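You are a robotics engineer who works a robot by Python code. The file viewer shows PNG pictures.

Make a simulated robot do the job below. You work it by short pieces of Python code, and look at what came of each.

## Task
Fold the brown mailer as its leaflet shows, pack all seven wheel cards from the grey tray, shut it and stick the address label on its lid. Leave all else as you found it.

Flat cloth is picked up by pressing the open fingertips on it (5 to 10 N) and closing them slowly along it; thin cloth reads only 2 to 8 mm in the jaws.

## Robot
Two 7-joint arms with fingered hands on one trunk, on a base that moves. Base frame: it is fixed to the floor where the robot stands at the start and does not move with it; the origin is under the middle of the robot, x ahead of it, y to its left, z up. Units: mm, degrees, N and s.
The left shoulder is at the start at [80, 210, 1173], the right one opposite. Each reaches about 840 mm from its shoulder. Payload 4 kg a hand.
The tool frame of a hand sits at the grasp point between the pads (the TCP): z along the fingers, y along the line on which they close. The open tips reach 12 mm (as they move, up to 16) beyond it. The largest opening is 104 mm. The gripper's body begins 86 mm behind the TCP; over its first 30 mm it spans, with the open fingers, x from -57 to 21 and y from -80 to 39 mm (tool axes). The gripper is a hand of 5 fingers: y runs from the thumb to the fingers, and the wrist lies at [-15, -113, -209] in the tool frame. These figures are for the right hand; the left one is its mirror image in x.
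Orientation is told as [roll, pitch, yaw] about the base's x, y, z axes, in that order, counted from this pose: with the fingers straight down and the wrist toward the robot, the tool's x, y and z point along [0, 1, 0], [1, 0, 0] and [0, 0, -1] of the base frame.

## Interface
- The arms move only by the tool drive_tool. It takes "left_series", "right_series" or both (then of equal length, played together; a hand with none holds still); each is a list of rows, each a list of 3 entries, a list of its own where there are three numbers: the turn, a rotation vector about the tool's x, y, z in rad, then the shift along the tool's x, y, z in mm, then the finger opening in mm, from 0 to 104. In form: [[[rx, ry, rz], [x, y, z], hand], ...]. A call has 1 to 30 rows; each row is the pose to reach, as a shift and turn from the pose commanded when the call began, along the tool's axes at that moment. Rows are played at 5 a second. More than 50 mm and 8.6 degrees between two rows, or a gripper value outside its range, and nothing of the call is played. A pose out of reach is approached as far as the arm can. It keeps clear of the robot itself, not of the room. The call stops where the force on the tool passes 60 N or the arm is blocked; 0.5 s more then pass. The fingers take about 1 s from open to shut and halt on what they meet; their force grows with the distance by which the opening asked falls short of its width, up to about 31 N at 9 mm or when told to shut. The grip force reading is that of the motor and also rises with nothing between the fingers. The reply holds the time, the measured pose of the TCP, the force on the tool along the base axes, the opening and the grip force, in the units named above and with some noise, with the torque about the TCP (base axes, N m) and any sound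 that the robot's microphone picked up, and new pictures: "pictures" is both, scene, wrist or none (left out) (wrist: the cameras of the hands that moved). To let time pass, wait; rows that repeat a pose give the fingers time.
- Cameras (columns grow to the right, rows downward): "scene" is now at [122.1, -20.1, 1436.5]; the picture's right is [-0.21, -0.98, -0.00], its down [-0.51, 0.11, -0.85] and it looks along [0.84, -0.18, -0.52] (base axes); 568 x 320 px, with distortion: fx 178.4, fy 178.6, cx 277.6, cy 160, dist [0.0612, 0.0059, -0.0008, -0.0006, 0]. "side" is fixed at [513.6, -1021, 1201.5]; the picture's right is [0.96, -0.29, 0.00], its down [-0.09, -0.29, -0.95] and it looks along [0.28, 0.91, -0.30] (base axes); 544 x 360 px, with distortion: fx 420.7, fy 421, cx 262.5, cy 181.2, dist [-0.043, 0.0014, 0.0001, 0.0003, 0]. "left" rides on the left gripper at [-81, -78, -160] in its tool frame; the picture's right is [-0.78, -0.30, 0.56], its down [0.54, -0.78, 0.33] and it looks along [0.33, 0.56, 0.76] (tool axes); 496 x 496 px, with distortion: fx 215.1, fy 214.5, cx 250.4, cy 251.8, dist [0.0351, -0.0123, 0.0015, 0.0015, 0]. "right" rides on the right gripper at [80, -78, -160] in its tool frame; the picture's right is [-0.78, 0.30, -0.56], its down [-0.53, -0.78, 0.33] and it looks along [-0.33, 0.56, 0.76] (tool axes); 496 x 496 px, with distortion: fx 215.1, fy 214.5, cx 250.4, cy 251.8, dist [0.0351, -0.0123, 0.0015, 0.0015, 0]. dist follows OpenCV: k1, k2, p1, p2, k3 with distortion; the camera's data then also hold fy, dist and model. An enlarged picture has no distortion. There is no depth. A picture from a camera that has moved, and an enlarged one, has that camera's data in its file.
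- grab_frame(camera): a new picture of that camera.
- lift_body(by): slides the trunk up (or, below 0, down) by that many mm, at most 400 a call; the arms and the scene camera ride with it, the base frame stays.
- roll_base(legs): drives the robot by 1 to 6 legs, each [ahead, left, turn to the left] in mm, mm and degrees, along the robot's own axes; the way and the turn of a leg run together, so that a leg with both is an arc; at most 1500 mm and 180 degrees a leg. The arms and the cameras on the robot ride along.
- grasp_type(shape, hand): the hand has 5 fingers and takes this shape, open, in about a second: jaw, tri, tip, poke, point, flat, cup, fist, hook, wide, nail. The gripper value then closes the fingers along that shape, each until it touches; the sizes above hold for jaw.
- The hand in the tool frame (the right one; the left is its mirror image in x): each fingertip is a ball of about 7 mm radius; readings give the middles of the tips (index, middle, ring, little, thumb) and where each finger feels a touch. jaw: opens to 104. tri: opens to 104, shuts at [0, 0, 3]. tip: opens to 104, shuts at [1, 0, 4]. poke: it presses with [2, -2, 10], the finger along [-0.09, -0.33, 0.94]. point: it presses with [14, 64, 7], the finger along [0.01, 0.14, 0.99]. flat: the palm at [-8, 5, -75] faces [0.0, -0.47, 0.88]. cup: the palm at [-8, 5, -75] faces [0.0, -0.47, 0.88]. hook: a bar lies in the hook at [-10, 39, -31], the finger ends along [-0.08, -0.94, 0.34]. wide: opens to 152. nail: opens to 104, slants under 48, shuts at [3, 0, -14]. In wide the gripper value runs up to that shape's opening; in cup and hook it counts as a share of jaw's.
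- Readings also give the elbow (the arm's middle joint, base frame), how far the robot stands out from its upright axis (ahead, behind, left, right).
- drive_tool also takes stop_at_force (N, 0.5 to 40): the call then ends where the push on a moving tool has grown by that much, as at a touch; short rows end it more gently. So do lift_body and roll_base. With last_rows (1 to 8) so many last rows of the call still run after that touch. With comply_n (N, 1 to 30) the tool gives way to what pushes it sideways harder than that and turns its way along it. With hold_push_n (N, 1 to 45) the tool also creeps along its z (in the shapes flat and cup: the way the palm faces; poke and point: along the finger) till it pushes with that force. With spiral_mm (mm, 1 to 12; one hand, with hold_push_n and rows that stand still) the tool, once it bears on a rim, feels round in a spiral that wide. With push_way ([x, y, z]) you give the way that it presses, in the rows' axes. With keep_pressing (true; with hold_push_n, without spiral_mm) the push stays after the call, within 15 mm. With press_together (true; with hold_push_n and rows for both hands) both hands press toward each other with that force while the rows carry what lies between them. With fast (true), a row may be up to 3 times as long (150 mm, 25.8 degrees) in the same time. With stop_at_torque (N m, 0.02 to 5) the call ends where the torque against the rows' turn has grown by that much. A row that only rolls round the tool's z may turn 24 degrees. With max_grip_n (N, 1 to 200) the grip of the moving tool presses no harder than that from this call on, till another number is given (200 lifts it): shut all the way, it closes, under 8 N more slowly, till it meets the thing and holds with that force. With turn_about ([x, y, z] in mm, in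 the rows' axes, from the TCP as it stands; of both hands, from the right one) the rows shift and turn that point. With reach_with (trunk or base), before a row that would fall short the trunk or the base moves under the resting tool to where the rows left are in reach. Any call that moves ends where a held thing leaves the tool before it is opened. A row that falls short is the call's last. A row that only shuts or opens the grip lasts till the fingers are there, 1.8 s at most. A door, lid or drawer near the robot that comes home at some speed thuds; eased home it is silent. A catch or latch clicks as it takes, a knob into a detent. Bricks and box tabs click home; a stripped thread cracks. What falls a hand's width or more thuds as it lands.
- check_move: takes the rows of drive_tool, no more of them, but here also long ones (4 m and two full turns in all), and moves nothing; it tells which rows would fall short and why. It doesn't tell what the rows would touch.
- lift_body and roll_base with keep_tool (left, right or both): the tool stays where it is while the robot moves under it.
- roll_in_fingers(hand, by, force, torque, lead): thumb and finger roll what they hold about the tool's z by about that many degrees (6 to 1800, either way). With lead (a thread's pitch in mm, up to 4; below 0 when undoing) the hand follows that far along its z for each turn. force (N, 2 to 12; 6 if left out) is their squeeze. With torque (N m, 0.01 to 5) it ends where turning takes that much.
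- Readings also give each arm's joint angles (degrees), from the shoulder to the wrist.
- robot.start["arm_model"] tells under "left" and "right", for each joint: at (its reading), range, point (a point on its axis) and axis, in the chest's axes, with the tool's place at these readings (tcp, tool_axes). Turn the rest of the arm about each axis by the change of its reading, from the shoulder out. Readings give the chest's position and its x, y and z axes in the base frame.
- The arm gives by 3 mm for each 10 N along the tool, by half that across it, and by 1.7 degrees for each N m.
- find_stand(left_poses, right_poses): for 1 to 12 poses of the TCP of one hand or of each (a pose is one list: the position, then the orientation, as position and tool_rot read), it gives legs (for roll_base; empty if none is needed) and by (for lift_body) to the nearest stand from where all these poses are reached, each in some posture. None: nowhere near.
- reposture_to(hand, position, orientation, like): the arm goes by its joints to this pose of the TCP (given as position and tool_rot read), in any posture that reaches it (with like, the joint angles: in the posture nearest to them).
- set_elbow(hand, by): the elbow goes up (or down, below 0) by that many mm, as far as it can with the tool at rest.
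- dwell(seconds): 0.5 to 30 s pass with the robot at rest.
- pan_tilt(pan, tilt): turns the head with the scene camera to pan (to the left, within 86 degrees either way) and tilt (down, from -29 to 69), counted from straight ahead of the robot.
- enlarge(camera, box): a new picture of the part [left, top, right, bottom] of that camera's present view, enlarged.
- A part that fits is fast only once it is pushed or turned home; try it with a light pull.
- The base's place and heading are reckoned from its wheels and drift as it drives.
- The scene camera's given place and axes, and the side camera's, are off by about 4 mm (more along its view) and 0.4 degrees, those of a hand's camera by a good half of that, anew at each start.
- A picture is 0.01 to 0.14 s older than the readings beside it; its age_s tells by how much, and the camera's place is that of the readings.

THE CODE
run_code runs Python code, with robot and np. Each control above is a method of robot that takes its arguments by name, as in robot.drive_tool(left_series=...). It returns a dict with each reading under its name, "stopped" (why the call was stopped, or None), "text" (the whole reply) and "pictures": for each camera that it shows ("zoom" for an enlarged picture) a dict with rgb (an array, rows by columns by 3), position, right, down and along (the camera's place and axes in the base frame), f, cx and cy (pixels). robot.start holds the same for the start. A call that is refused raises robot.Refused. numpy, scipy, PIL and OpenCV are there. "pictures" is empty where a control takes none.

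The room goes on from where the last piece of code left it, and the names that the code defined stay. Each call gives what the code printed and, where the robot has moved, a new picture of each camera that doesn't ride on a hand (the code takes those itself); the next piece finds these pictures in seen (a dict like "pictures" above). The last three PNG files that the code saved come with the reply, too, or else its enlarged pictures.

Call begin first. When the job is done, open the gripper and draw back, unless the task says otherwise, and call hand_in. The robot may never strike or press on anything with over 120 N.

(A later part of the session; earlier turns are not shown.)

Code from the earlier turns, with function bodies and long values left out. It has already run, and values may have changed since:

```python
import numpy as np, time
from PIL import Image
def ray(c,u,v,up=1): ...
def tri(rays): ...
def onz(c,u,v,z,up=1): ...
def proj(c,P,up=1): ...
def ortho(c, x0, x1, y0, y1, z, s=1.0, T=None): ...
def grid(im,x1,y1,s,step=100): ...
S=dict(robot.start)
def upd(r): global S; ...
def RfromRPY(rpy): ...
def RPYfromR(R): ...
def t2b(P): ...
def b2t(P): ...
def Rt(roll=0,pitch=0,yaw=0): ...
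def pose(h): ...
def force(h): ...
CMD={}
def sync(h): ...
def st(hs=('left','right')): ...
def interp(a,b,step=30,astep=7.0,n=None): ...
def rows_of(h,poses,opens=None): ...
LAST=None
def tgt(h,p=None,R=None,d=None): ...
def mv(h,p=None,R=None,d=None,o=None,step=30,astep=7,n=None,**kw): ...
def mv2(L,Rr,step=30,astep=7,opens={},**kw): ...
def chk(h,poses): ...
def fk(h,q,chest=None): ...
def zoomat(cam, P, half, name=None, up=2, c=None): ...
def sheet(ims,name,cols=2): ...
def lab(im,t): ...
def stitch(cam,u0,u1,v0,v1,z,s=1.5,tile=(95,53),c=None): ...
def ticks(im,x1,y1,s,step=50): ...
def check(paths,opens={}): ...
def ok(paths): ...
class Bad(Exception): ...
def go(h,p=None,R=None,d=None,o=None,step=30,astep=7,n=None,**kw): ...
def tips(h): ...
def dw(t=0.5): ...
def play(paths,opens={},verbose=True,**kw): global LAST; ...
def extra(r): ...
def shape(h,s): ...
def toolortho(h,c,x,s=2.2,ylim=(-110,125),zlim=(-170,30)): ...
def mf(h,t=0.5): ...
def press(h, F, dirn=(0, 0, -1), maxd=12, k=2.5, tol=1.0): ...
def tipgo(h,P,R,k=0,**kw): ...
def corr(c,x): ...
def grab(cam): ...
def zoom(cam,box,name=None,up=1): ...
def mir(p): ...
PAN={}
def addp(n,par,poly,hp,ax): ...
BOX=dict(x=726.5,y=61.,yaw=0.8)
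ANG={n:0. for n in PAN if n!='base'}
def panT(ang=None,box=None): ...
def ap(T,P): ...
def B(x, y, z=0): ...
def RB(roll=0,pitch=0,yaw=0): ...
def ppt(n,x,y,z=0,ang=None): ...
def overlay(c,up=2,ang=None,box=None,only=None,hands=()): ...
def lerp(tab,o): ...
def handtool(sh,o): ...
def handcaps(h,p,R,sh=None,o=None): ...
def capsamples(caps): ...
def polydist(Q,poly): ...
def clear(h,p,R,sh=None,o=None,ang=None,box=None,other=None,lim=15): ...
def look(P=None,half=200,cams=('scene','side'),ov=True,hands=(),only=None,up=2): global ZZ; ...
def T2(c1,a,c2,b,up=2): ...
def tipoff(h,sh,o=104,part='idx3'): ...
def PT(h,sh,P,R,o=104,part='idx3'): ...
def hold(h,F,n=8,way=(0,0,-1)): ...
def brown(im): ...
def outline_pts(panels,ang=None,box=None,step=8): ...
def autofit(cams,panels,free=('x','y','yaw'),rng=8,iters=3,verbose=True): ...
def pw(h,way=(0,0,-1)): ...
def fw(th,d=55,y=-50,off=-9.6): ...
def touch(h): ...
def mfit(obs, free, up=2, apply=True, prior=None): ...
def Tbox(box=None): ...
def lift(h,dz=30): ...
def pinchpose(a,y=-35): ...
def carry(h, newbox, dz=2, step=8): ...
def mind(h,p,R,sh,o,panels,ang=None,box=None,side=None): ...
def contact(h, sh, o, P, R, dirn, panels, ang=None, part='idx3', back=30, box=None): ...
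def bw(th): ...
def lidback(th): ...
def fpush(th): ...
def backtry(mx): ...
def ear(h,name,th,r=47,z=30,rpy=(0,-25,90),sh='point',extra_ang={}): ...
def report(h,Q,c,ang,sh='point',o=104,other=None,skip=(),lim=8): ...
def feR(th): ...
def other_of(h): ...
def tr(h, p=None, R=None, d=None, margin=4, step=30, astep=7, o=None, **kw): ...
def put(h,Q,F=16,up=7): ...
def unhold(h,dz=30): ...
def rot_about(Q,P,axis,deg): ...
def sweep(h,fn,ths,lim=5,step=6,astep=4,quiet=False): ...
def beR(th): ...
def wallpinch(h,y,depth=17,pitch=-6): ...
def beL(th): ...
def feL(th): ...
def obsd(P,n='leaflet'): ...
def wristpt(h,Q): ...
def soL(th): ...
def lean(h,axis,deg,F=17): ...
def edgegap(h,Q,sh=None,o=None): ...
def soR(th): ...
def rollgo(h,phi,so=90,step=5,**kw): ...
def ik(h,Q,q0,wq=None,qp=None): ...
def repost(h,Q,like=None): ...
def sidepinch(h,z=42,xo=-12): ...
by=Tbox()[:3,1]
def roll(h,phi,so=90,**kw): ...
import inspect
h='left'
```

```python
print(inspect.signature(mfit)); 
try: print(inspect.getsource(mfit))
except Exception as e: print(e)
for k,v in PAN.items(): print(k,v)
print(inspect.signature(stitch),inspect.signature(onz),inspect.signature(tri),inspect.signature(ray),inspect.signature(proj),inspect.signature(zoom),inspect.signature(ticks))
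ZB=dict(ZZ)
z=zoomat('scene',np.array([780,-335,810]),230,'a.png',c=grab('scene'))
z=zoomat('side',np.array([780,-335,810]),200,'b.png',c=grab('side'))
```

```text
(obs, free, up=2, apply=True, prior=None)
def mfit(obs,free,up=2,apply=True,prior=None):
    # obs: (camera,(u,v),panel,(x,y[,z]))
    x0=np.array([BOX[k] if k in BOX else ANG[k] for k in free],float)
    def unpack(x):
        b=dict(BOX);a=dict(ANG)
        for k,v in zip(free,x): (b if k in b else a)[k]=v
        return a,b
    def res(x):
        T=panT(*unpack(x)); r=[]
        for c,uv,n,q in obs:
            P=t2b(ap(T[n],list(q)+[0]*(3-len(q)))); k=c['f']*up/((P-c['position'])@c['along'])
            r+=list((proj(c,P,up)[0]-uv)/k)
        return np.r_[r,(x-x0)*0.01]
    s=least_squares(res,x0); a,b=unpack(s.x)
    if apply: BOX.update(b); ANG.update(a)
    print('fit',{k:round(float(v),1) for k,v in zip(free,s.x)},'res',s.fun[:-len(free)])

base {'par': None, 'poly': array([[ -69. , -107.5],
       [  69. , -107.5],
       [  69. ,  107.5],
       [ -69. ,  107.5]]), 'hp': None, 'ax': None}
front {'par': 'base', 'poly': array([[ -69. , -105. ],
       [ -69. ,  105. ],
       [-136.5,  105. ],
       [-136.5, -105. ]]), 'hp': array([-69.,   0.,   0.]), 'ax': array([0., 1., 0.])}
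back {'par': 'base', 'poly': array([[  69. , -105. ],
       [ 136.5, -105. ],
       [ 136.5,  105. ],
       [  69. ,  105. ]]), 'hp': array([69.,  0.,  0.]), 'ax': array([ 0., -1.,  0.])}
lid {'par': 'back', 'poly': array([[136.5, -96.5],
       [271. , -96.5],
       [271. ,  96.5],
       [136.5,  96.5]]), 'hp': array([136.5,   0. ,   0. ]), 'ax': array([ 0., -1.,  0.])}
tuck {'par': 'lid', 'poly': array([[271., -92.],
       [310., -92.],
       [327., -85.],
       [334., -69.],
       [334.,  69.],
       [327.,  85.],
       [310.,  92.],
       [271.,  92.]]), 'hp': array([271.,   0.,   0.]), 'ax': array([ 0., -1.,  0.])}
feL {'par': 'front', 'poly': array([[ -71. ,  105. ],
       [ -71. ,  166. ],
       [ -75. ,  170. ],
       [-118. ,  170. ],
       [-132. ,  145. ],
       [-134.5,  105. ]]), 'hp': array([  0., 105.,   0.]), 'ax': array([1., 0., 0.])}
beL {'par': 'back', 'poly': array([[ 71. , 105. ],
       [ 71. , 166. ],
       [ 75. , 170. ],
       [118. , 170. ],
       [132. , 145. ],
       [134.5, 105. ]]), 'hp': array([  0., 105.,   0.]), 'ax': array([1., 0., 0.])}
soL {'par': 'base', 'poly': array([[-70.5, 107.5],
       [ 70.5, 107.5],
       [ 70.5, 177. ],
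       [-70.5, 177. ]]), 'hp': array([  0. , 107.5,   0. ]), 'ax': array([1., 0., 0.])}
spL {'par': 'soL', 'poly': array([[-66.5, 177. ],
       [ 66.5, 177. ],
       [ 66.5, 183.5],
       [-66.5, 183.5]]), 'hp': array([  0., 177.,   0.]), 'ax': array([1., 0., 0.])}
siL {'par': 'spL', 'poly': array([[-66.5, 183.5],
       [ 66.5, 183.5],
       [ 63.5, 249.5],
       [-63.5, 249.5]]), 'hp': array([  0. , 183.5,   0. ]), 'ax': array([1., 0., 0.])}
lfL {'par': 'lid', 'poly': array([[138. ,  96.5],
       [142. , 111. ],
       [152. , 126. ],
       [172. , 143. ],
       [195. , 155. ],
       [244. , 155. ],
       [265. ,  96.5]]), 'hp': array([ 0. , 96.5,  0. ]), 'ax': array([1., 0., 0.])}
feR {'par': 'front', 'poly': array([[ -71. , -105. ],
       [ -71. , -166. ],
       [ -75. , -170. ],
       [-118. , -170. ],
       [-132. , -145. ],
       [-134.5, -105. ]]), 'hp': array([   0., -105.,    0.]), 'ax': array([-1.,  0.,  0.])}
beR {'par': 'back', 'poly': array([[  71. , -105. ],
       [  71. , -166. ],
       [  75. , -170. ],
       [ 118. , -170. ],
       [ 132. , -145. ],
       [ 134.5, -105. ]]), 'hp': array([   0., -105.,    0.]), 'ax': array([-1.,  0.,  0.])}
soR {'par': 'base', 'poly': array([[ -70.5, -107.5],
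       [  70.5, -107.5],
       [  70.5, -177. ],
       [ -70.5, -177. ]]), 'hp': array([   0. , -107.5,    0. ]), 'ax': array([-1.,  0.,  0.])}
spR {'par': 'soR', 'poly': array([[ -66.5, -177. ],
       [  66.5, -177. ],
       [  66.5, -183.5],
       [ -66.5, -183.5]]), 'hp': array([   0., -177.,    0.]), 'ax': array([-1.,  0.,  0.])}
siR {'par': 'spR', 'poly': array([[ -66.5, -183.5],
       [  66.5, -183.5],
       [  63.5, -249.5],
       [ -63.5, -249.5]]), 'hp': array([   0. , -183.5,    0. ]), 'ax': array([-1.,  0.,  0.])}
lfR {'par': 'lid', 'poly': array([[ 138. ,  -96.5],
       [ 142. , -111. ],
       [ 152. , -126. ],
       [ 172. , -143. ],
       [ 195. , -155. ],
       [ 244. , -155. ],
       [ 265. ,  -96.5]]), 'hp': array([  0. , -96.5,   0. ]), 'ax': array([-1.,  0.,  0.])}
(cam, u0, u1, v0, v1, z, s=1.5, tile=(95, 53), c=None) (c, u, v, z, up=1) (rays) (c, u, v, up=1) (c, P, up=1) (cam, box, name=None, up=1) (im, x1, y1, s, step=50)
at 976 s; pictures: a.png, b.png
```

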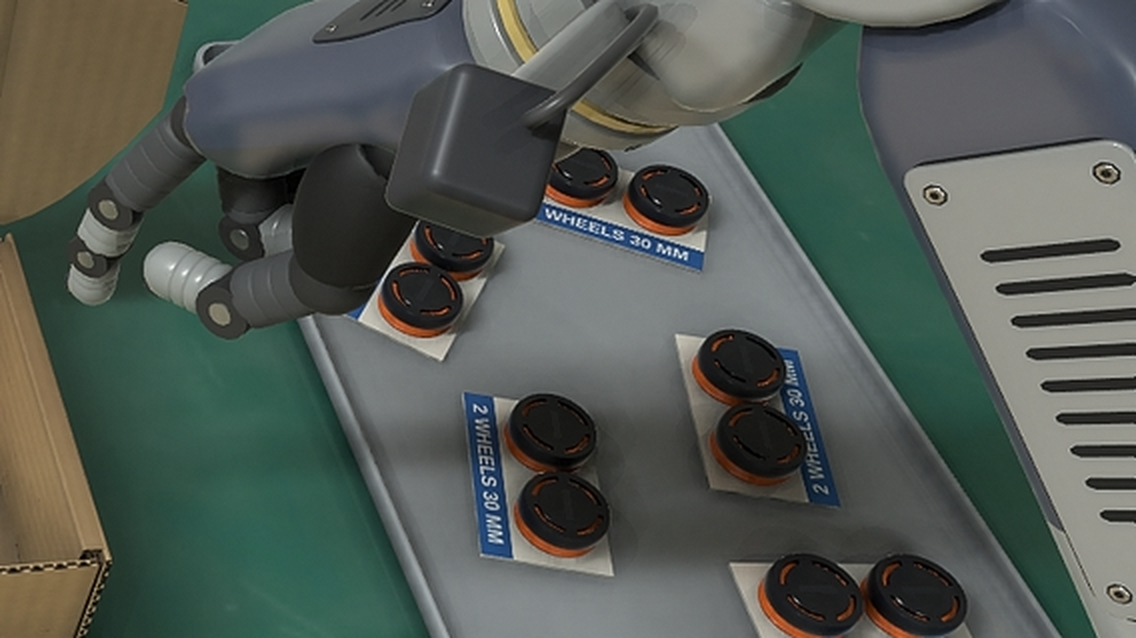

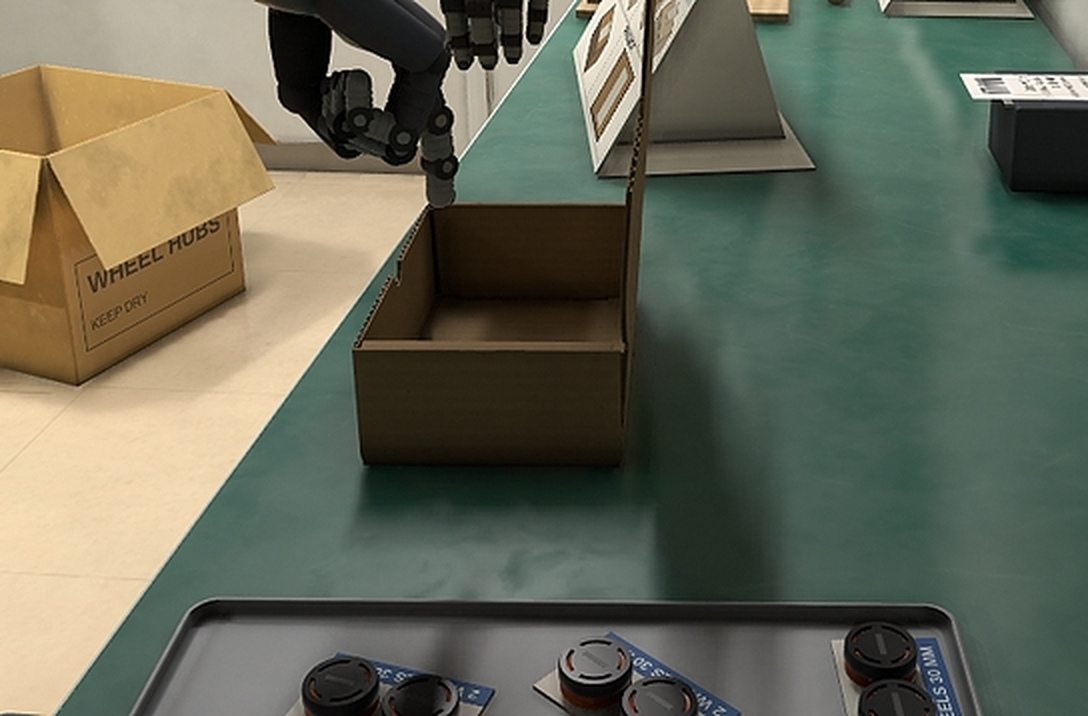

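```python
obs=[(ZB['scene'],(236,508),'front',(-136.5,105,0)),(ZB['scene'],(1004,444),'front',(-136.5,-105,0)),
     (ZB['scene'],(578,479),'front',(-136.5,10,0)),(ZB['scene'],(661,472),'front',(-136.5,-10,0)),
     (ZB['scene'],(232,93),'lid',(136.5,96.5,1.5)),(ZB['scene'],(863,47),'lid',(136.5,-96.5,1.5)),
     (ZB['side'],(237,431),'soR',(-70.5,-177,-1.5)),(ZB['side'],(256,656),'soR',(-70.5,-107.5,-1.5)),(ZB['side'],(756,657),'soR',(70.5,-107.5,-1.5))]
mfit(obs,['x','y','yaw','front','back'],apply=False)
```

```text
fit {'x': 693.9, 'y': 6.8, 'yaw': 5.5, 'front': 89.6, 'back': 84.3} res [-0.4  0.2 -0.6 -0.2  2.1 -0.1 -0.6  0.1  3.5  0.2 -2.4  0.4  0.3 -0.8 -0.  -1.4 -0.2 -0.9]
at 976 s; pictures: none, as the robot has not moved
```

```python
BOX.update(x=693.9,y=6.8,yaw=5.5); ANG.update(back=85,front=90)
ex=Tbox()[:3,0]; by=Tbox()[:3,1]
tr('right',p=[620,-250,990],R=Rt(0,0,20))
shape('right','tip')
print(np.array(S['right_fingertips']))
r=mv('right',o=40,n=6); print(np.array(S['right_fingertips']),S['right_gripper_width'])
r=mv('right',o=16,n=6); print(np.array(S['right_fingertips']),S['right_gripper_width'])
st()
z=zoomat('side',pose('right')[0]+[0,0,40],130,'a.png',c=grab('side'))
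z=zoomat('scene',pose('right')[0]+[0,0,40],130,'b.png',c=grab('scene'))
c=grab('right'); Image.fromarray(c['rgb']).resize((992,992),Image.LANCZOS).save('c.png')
```

```text
[[  0.4  58.1   2.2]
 [ -9.4  -4.2 -47.7]
 [-24.5  -7.8 -57.4]
 [-37.   -8.4 -63. ]
 [  0.2 -56.2   2.4]]
[[  0.7  26.6   4.9]
 [ -9.3  -4.3 -46.4]
 [-24.8  -7.3 -55.3]
 [-36.1  -7.2 -62. ]
 [  0.9 -27.9   2.7]] 38.2
[[  0.   15.1   3.8]
 [ -9.3  -4.3 -46.4]
 [-25.8  -6.9 -55.7]
 [-36.1  -7.2 -62. ]
 [  1.2 -16.1   2.9]] 14.2
L p [639.2 171.9 964.9] rpy [  0.   -5.7 -86.7] F [0.4 0.1 0.5] w 39.4 gf 0.1 jaw q [  41   51  -48   97   83 -100  -46] elb [435. 418. 973.]
R p [ 619.2 -250.8  990.3] rpy [-0.1  0.1 20.2] F [-0.2  0.   0.3] w 14.2 gf 0.0 tip q [  70   50  -48  117   61 -101   -3] elb [ 335. -372.  972.]
at 983 s; pictures: scene, side, a.png, b.png, c.png
```

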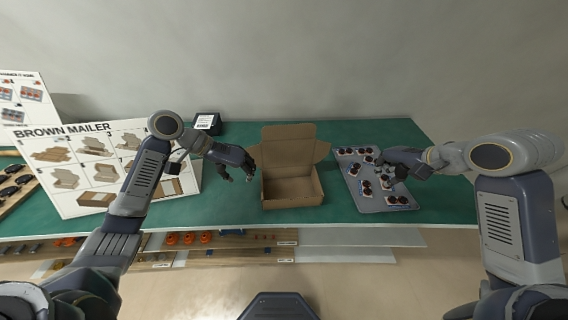

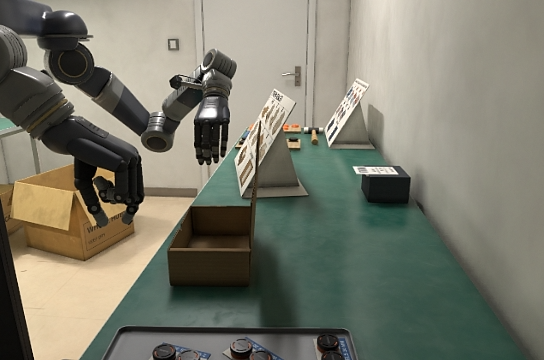

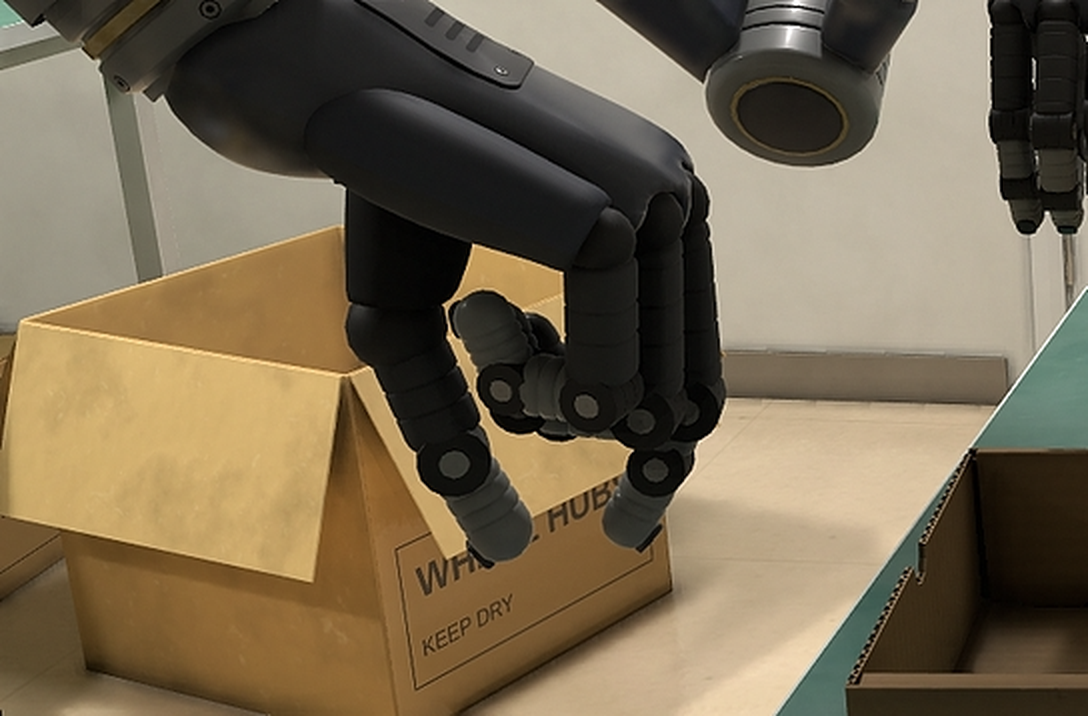

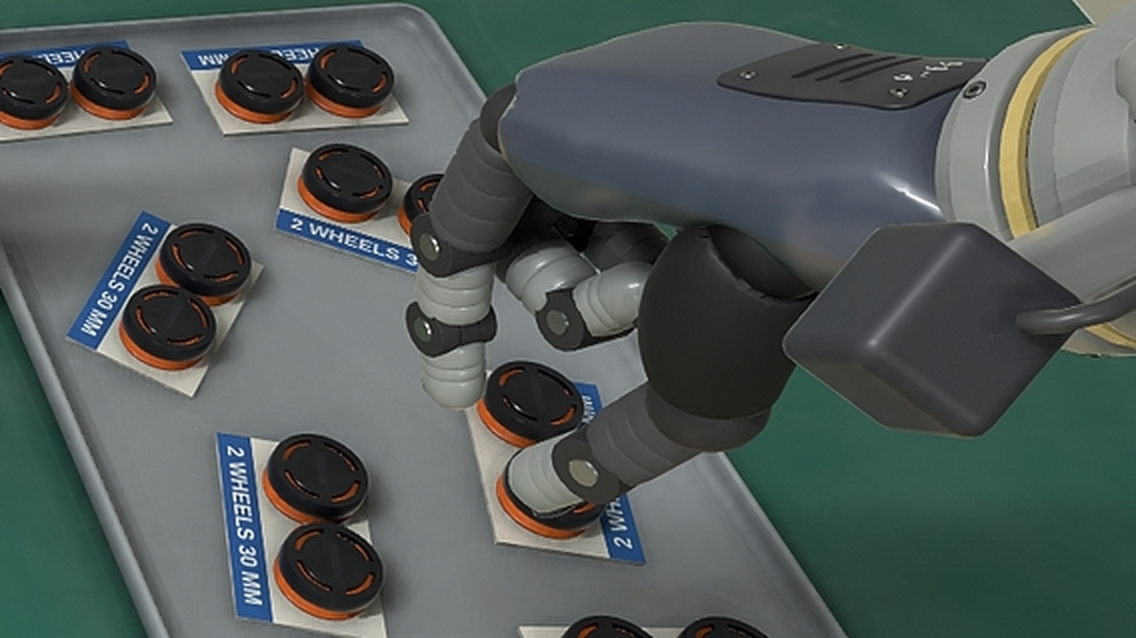

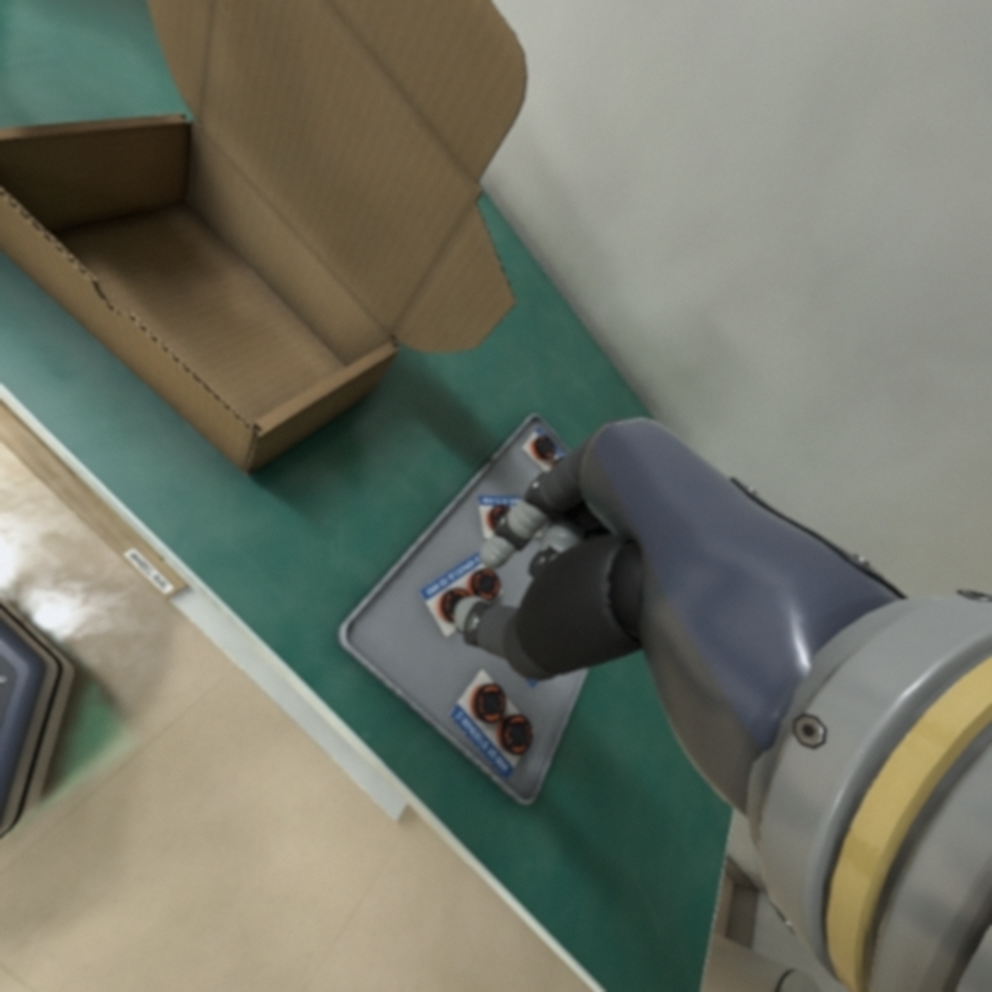

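```python
tr('right',p=[560,-400,960],R=Rt(0,0,0))
c=grab('scene')
im=stitch('scene',590,970,-470,-200,815,s=3,c=c)
TOPV=im.copy()
Image.fromarray(im).save('a.png')
zs=zoomat('side',np.array([800,-290,810]),170,'b.png',c=grab('side'))
cr=grab('right'); zr=zoomat('right',np.array([740,-320,810]),170,'c.png',c=cr)
print(im.shape); st()
```

```text
(1140, 810, 3)
L p [639.2 171.7 964.9] rpy [  0.1  -5.7 -86.7] F [ 0.   0.2 -0.1] w 39.4 gf 0.2 jaw q [  41   51  -48   97   83 -100  -46] elb [435. 418. 973.]
R p [ 562.  -400.4  959.3] rpy [ 0.  -0.1  0.2] F [-0.2  0.4  0.1] w 14.2 gf 0.1 tip q [  91   43  -44  111   56 -101  -16] elb [ 259. -350.  942.]
at 985 s; pictures: scene, side, a.png, b.png, c.png
```

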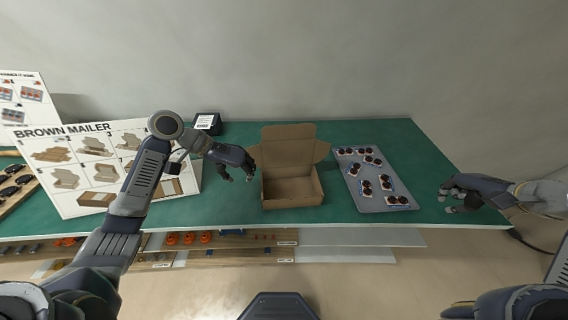

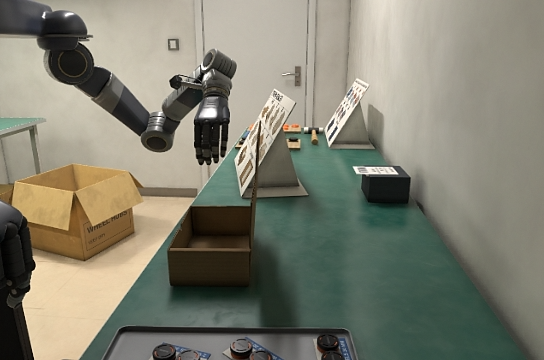

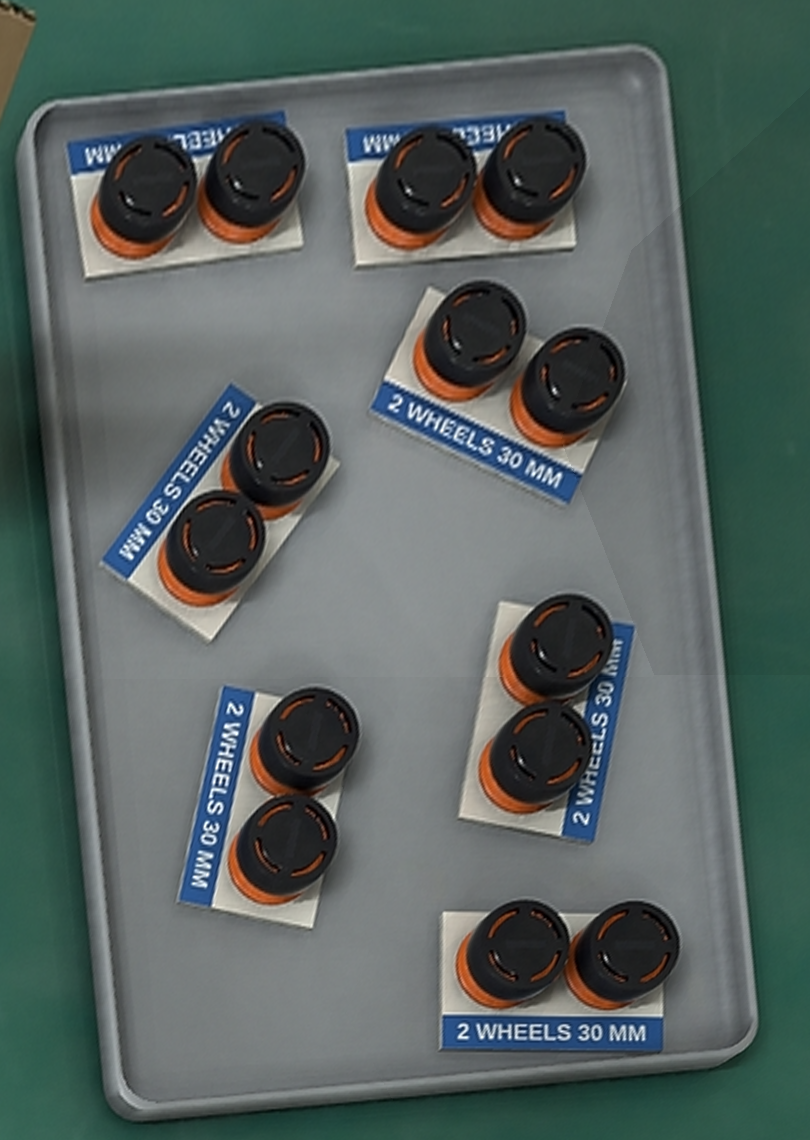

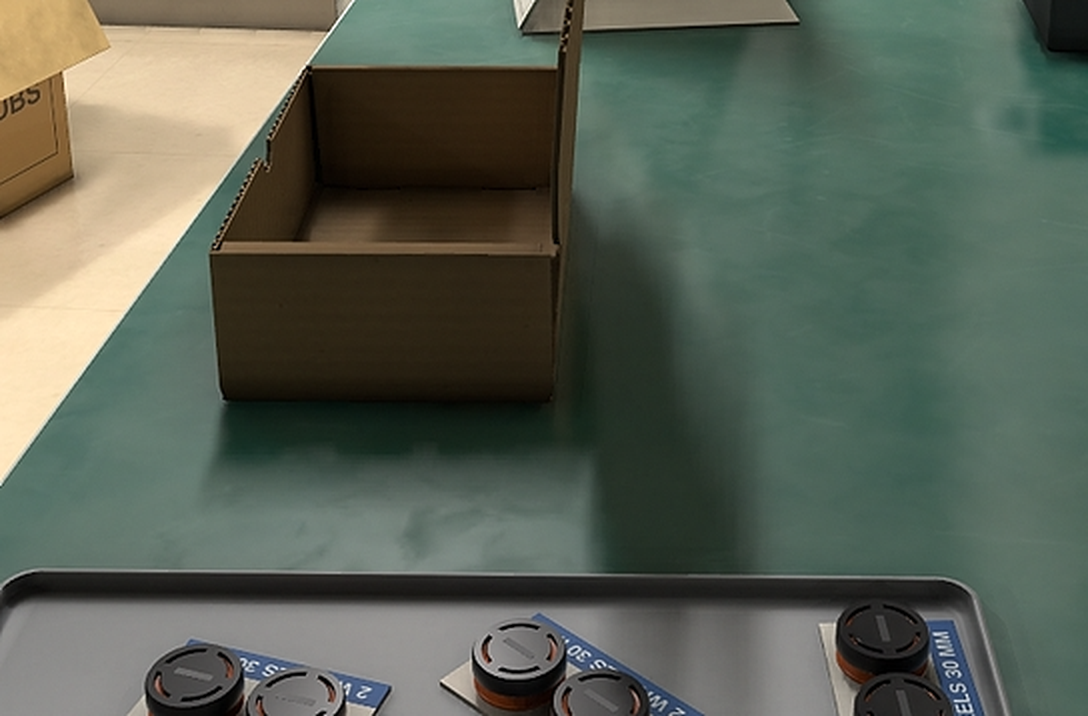

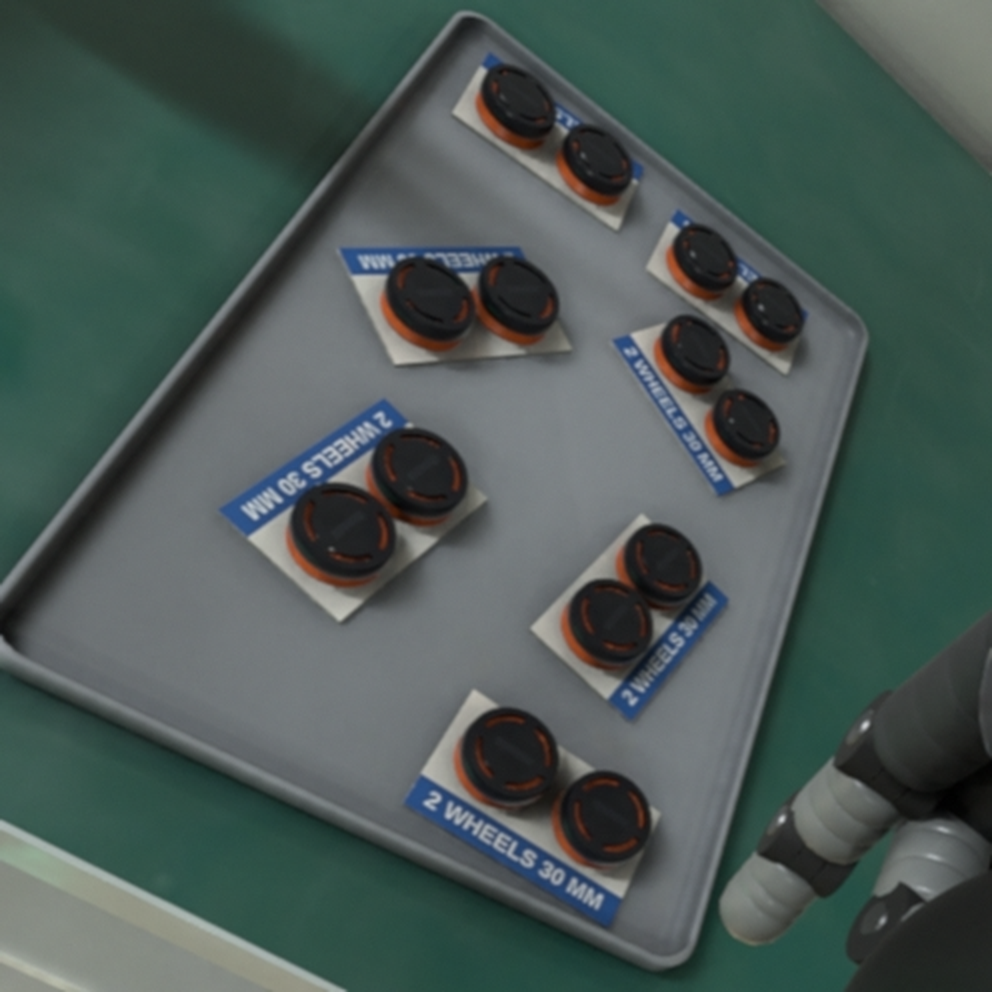

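```python
TV={'A':[(317,731),(296,838)],'B':[(527,943),(636,944)],'C':[(571,636),(548,743)],'D':[(286,445),(221,533)],'E':[(483,322),(584,371)],'F':[(152,176),(262,160)],'G':[(432,168),(542,157)]}
WV={'A':[(420,469),(344,524)],'B':[(509,750),(606,812)],'C':[(663,559),(613,615)],'D':[(520,291),(430,292)],'E':[(697,345),(748,420)],'F':[(519,95),(598,157)],'G':[(707,254),(773,309)]}
def tvray(px):
    P=t2b(np.array([970-px[1]/3,-200-px[0]/3,815.])); o=np.array(c['position']); d=P-o; return o,d/np.linalg.norm(d)
def tri2(rs):
    A=np.zeros((3,3));b=np.zeros(3)
    for o,d in rs:
        M=np.eye(3)-np.outer(d,d);A+=M;b+=M@o
    P=np.linalg.solve(A,b); return b2t(P),[round(float(np.linalg.norm(np.cross(P-o,d))),1) for o,d in rs]
for k in TV:
    for a,b in zip(TV[k],WV[k]): print(k,tri2([tvray(a),ray(zr,*b,up=2)]))
for a,b in [((222,685),(385,399)),((179,902),(219,512)),((313,927),(341,622)),((442,912),(473,690)),((440,1050),(406,803)),((662,1050),(611,925)),((499,602),(643,514)),((459,818),(531,629)),((592,841),(631,719)),((100,563),(342,248)),((211,640),(396,365)),((340,461),(572,349))]:
    print('corner',tri2([tvray(a),ray(zr,*b,up=2)]))
for a,b in [((296,838),(194,672)),((221,533),(519,645)),((152,176),(883,627))]:
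    print('side',tri2([tvray(a),ray(zs,*b,up=2)]))
```

```text
A (array([ 718.3, -299. ,  826. ]), [0.4, 0.4])
A (array([ 683.4, -291.8,  827. ]), [0.3, 0.3])
B (array([ 647.2, -364.8,  830.5]), [0.4, 0.4])
B (array([ 645.8, -398.7,  832.5]), [0.5, 0.5])
C (array([ 745.9, -378.9,  829.8]), [0.9, 0.9])
C (array([ 713.1, -373. ,  828.4]), [0.1, 0.1])
D (array([ 812.7, -289.4,  824.6]), [0.7, 0.7])
D (array([ 783.6, -267.9,  825.2]), [0.5, 0.5])
E (array([ 850.2, -351.9,  826.9]), [1.1, 1.1])
E (array([ 832.2, -383.1,  829.2]), [1.2, 1.2])
F (array([ 900.8, -245.4,  824.1]), [1.0, 1.0])
F (array([ 905.5, -281.1,  823.8]), [1.6, 1.6])
G (array([ 902.7, -336.6,  824.6]), [1.3, 1.3])
G (array([ 905.5, -372. ,  824.4]), [2.1, 2.1])
corner (array([ 745. , -276.4,  810.9]), [0.3, 0.3])
corner (array([ 672.9, -262.2,  810.6]), [0.8, 0.8])
corner (array([ 663.5, -306.3,  812.1]), [0.6, 0.6])
corner (array([ 667.8, -348.7,  813.3]), [0.7, 0.7])
corner (array([ 623.8, -349.6,  811. ]), [1.5, 1.5])
corner (array([ 621.4, -420.1,  816.1]), [1.7, 1.7])
corner (array([ 770.6, -367.3,  813.9]), [0.3, 0.3])
corner (array([ 699. , -354.1,  813.9]), [0.7, 0.7])
corner (array([ 689.8, -396.8,  816.3]), [0.8, 0.8])
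corner (array([ 787.3, -236.1,  810.4]), [1.1, 1.1])
corner (array([ 759.5, -272.3,  811.5]), [0.2, 0.2])
corner (array([ 817.9, -314.5,  812.8]), [0.2, 0.2])
side (array([ 687.9, -296.1,  819.3]), [0.0, 0.0])
side (array([ 789.1, -271.6,  818.9]), [0.2, 0.2])
side (array([ 907.5, -249. ,  818.3]), [0.3, 0.3])
at 985 s; pictures: none, as the robot has not moved
```

```python
CARD={}
for k in TV:
    W=[];W2=[]
    for a,b in zip(TV[k],WV[k]):
        o,d=tvray(a); W.append(b2t(o+d*(819-o[2])/d[2])); W2.append(b2t(onz(zr,*b,819,up=2)))
    W=np.array(W);W2=np.array(W2); m=W.mean(0); dv=W[0]-W[1]; th=np.degrees(np.arctan2(dv[1],dv[0])); psi=(th+90+45)%180-45
    CARD[k]=(m,psi); print(k,m,round(psi,1),round(np.linalg.norm(dv),1),'wrist',W2.mean(0)-m)
for x in (27,-13):
  for y in (-36,42):
    for pit in (0,-6,-12):
        print(x,y,pit,clear('right',B(x,y,16-1.55),RB(0,pit,0),'tip',24,lim=10)[:5])
print(B(0,0,0))
```

```text
A [ 705.8 -299.8  819. ] 78.9 36.1 wrist [0.5 5.1 0. ]
B [ 653.2 -390.9  819. ] -0.5 36.1 wrist [1.  6.4 0. ]
C [ 737.3 -383.6  819. ] 77.9 36.2 wrist [0.2 5.9 0. ]
D [ 803.7 -282.3  819. ] 53.5 36.2 wrist [-0.1  4.6  0. ]
E [ 850.9 -375.   819. ] -25.9 37.2 wrist [-0.3  6.5  0. ]
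F [ 910.  -266.9  819. ] 8.3 36.8 wrist [-1.9  4.9  0. ]
G [ 911.8 -359.6  819. ] 5.7 36.6 wrist [-2.6  5.5  0. ]
27 -36 0 [(0.8, 'base', 'th3'), (1.3, 'base', 'idx3'), (2.1, 'back', 'mid1'), (3.1, 'back', 'mid2'), (3.9, 'lid', 'mid1')]
27 -36 -6 [(-1.1, 'base', 'th3'), (2.0, 'table', 'th3'), (3.2, 'base', 'idx3'), (5.6, 'back', 'mid1'), (6.3, 'table', 'idx3')]
27 -36 -12 [(-3.1, 'base', 'th3'), (0.0, 'table', 'th3'), (5.1, 'base', 'idx3'), (8.2, 'table', 'idx3'), (9.3, 'back', 'mid1')]
27 42 0 [(0.8, 'base', 'th3'), (1.3, 'base', 'idx3'), (2.1, 'back', 'mid1'), (3.1, 'back', 'mid2'), (3.9, 'lid', 'mid1')]
27 42 -6 [(-1.1, 'base', 'th3'), (2.0, 'table', 'th3'), (3.2, 'base', 'idx3'), (5.6, 'back', 'mid1'), (6.3, 'table', 'idx3')]
27 42 -12 [(-3.1, 'base', 'th3'), (0.0, 'table', 'th3'), (5.1, 'base', 'idx3'), (8.2, 'table', 'idx3'), (9.3, 'back', 'mid1')]
-13 -36 0 [(0.8, 'base', 'th3'), (1.3, 'base', 'idx3'), (3.4, 'front', 'th1'), (3.9, 'table', 'th3'), (4.4, 'table', 'idx3')]
-13 -36 -6 [(-2.5, 'front', 'th1'), (-1.1, 'base', 'th3'), (2.0, 'table', 'th3'), (2.6, 'front', 'th2'), (3.2, 'base', 'idx3')]
-13 -36 -12 [(-8.1, 'front', 'th1'), (-3.1, 'base', 'th3'), (-1.8, 'front', 'th2'), (0.0, 'table', 'th3'), (5.1, 'base', 'idx3')]
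-13 42 0 [(0.8, 'base', 'th3'), (1.3, 'base', 'idx3'), (3.4, 'front', 'th1'), (3.9, 'table', 'th3'), (4.4, 'table', 'idx3')]
-13 42 -6 [(-2.5, 'front', 'th1'), (-1.1, 'base', 'th3'), (2.0, 'table', 'th3'), (2.6, 'front', 'th2'), (3.2, 'base', 'idx3')]
-13 42 -12 [(-8.1, 'front', 'th1'), (-3.1, 'base', 'th3'), (-1.8, 'front', 'th2'), (0.0, 'table', 'th3'), (5.1, 'base', 'idx3')]
[693.9   6.8 800.2]
at 985 s; pictures: none, as the robot has not moved
```

```python
m,psi=CARD['A']
tr('right',p=[m[0],m[1]+2.5,900],R=Rt(0,0,psi),o=40)
go('right',p=[m[0],m[1]+2.5,838],step=15)
st()
look(np.array([m[0],m[1],825]),70,cams=('scene','side','right'),ov=False,hands=('right',))
```

```text
L p [638.8 171.  964.5] rpy [  0.   -5.7 -86.7] F [0.3 0.  0.2] w 39.4 gf 0.2 jaw q [  41   51  -48   97   83 -100  -46] elb [435. 418. 974.]
R p [ 705.7 -295.9  837.5] rpy [ 0.2  0.  78.7] F [0.2 0.3 0. ] w 38.0 gf 0.0 tip q [ 55  56 -54  58  80 -95 -86] elb [ 404. -367.  998.]
at 989 s; pictures: scene, side, a.png, b.png, c.png
```

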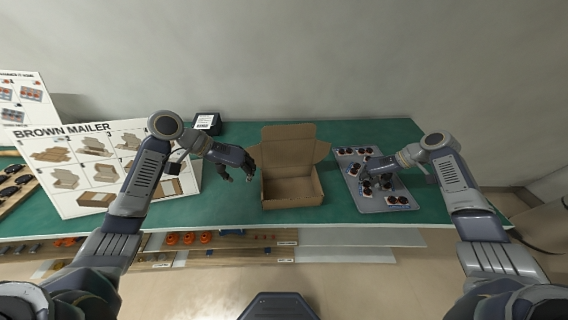

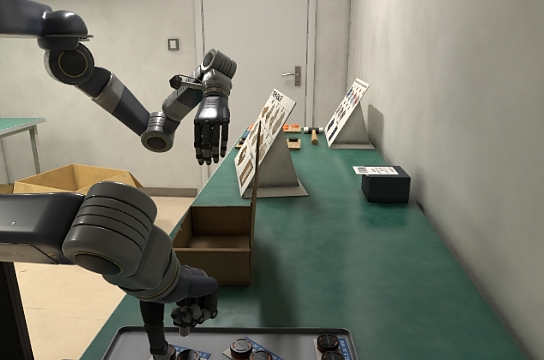

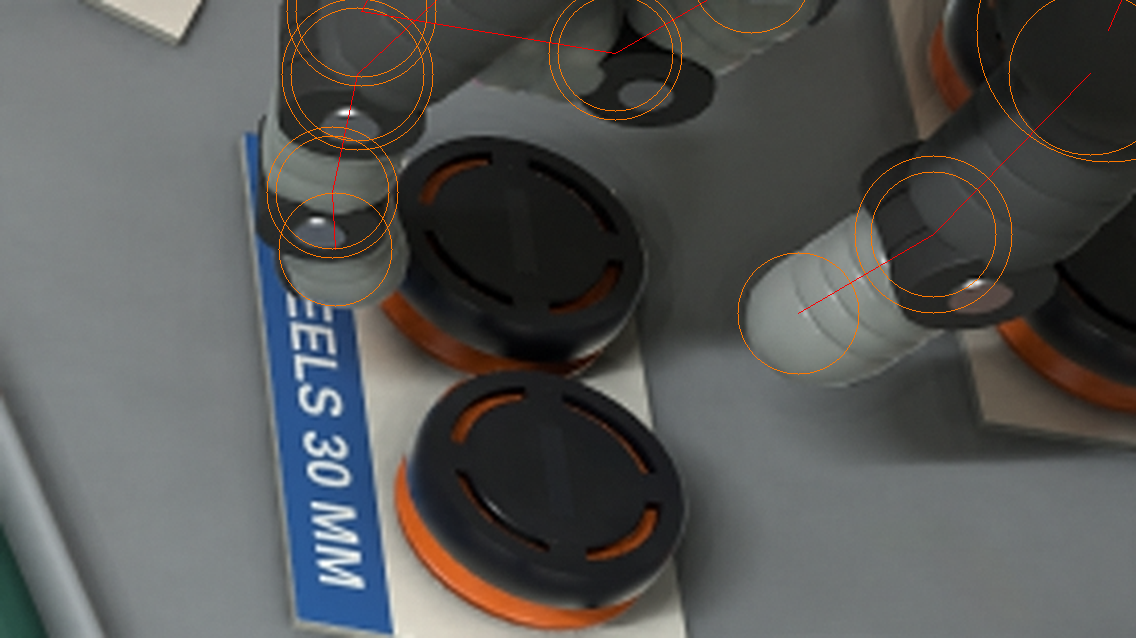

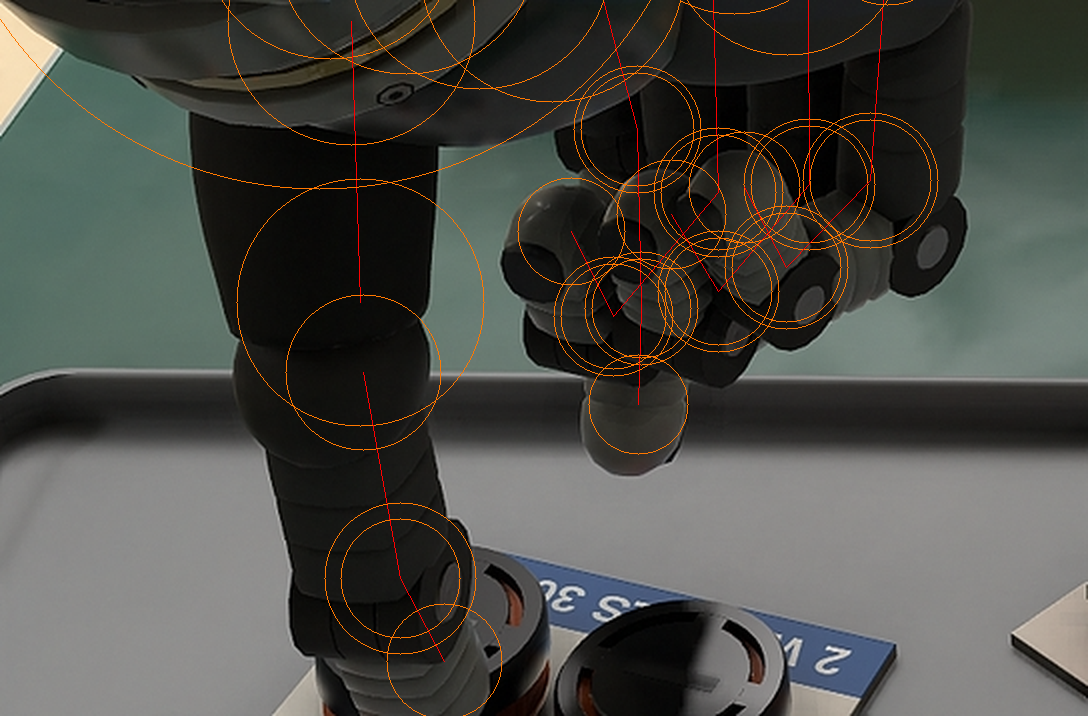

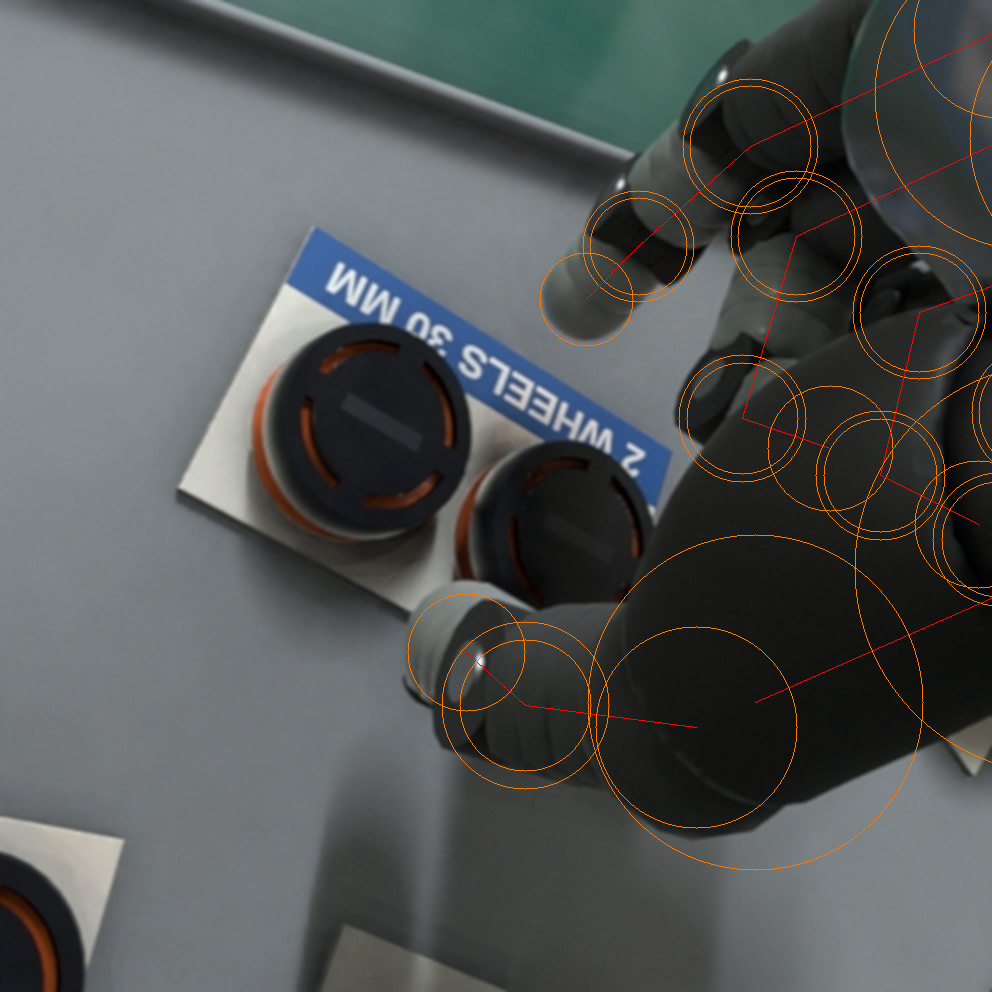

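```python
zz=ZZ['right']
w1=b2t(onz(zz,381,423,819,up=2)); w2=b2t(onz(zz,577,537,819,up=2)); print(w1,w2,(w1+w2)/2, CARD['A'][0])
zz2=ZZ['scene']
print(tri2([ray(zz,381,423,up=2),ray(zz2,553,473,up=2)]),tri2([ray(zz,577,537,up=2),ray(zz2,525,235,up=2)]))
print(tri2([ray(zz,672,453,up=2),ray(ZZ['side'],896,643,up=2)]))
m=(np.array(CARD['A'][0])+ (w1+w2)/2)/2
go('right',p=[m[0],m[1],826],step=6)
r=go('right',p=[m[0],m[1],810],step=2,stop_at_force=2.5); print(r['stopped'],pose('right')[0],force('right'),touch('right'))
```

```text
[ 688.6 -292.5  819. ] [ 723.4 -299.4  819. ] [ 706.  -295.9  819. ] [ 705.8 -299.8  819. ]
(array([ 687. , -293.4,  821. ]), [0.7, 0.7]) (array([ 720.7, -300.7,  822.6]), [0.5, 0.5])
(array([ 747.8, -276.6,  804.6]), [1.3, 1.3])
     stopped in row 8 (right hand) : the force on the tool changed by as much as was asked; the commanded p
stopped in row 8 (right hand): the force on the tool changed by as much as was asked; the commanded pose now lies on the row's line, as far along as the tool got [ 706.6 -298.5  816.9] [-0.7  0.6  1.3] ['idx']
at 992 s; pictures: scene, side
```

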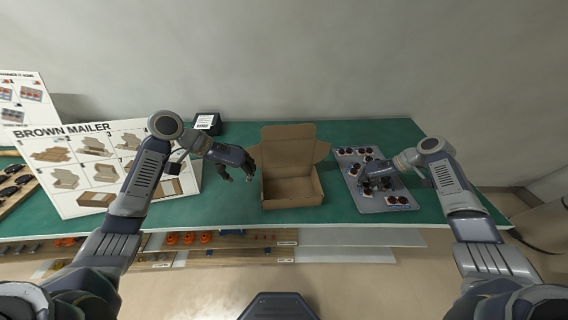

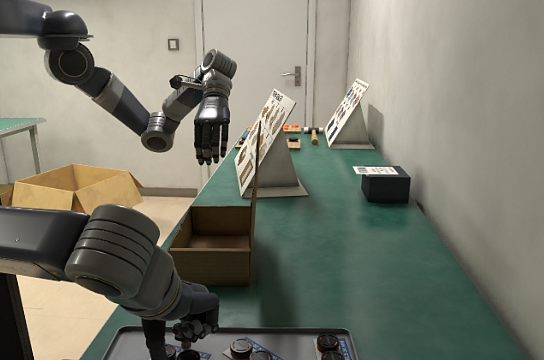

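```python
go('right',d=[0,0,1.2],n=1)
r=play({'right':[CMD['right']]*8},{'right':[34,30,26,22,17,11,5,0]},max_grip_n=10)
print(S['right_gripper_width'],S['right_finger_force'],force('right'),touch('right'),np.array(S['right_fingertips'])[[0,4]])
go('right',d=[0,0,30],step=8)
print(S['right_gripper_width'],S['right_finger_force'],force('right'),touch('right'))
look(pose('right')[0],70,cams=('scene','side','right'),ov=False)
```

```text
15.1 10.0 [-0.2  0.3  1.6] ['idx', 'thumb'] [[  1.8   9.9   2.4]
 [  1.2 -10.4   1.1]]
15.0 10.1 [0.5 0.8 0.3] ['idx', 'thumb']
at 996 s; pictures: scene, side, a.png, b.png, c.png
```

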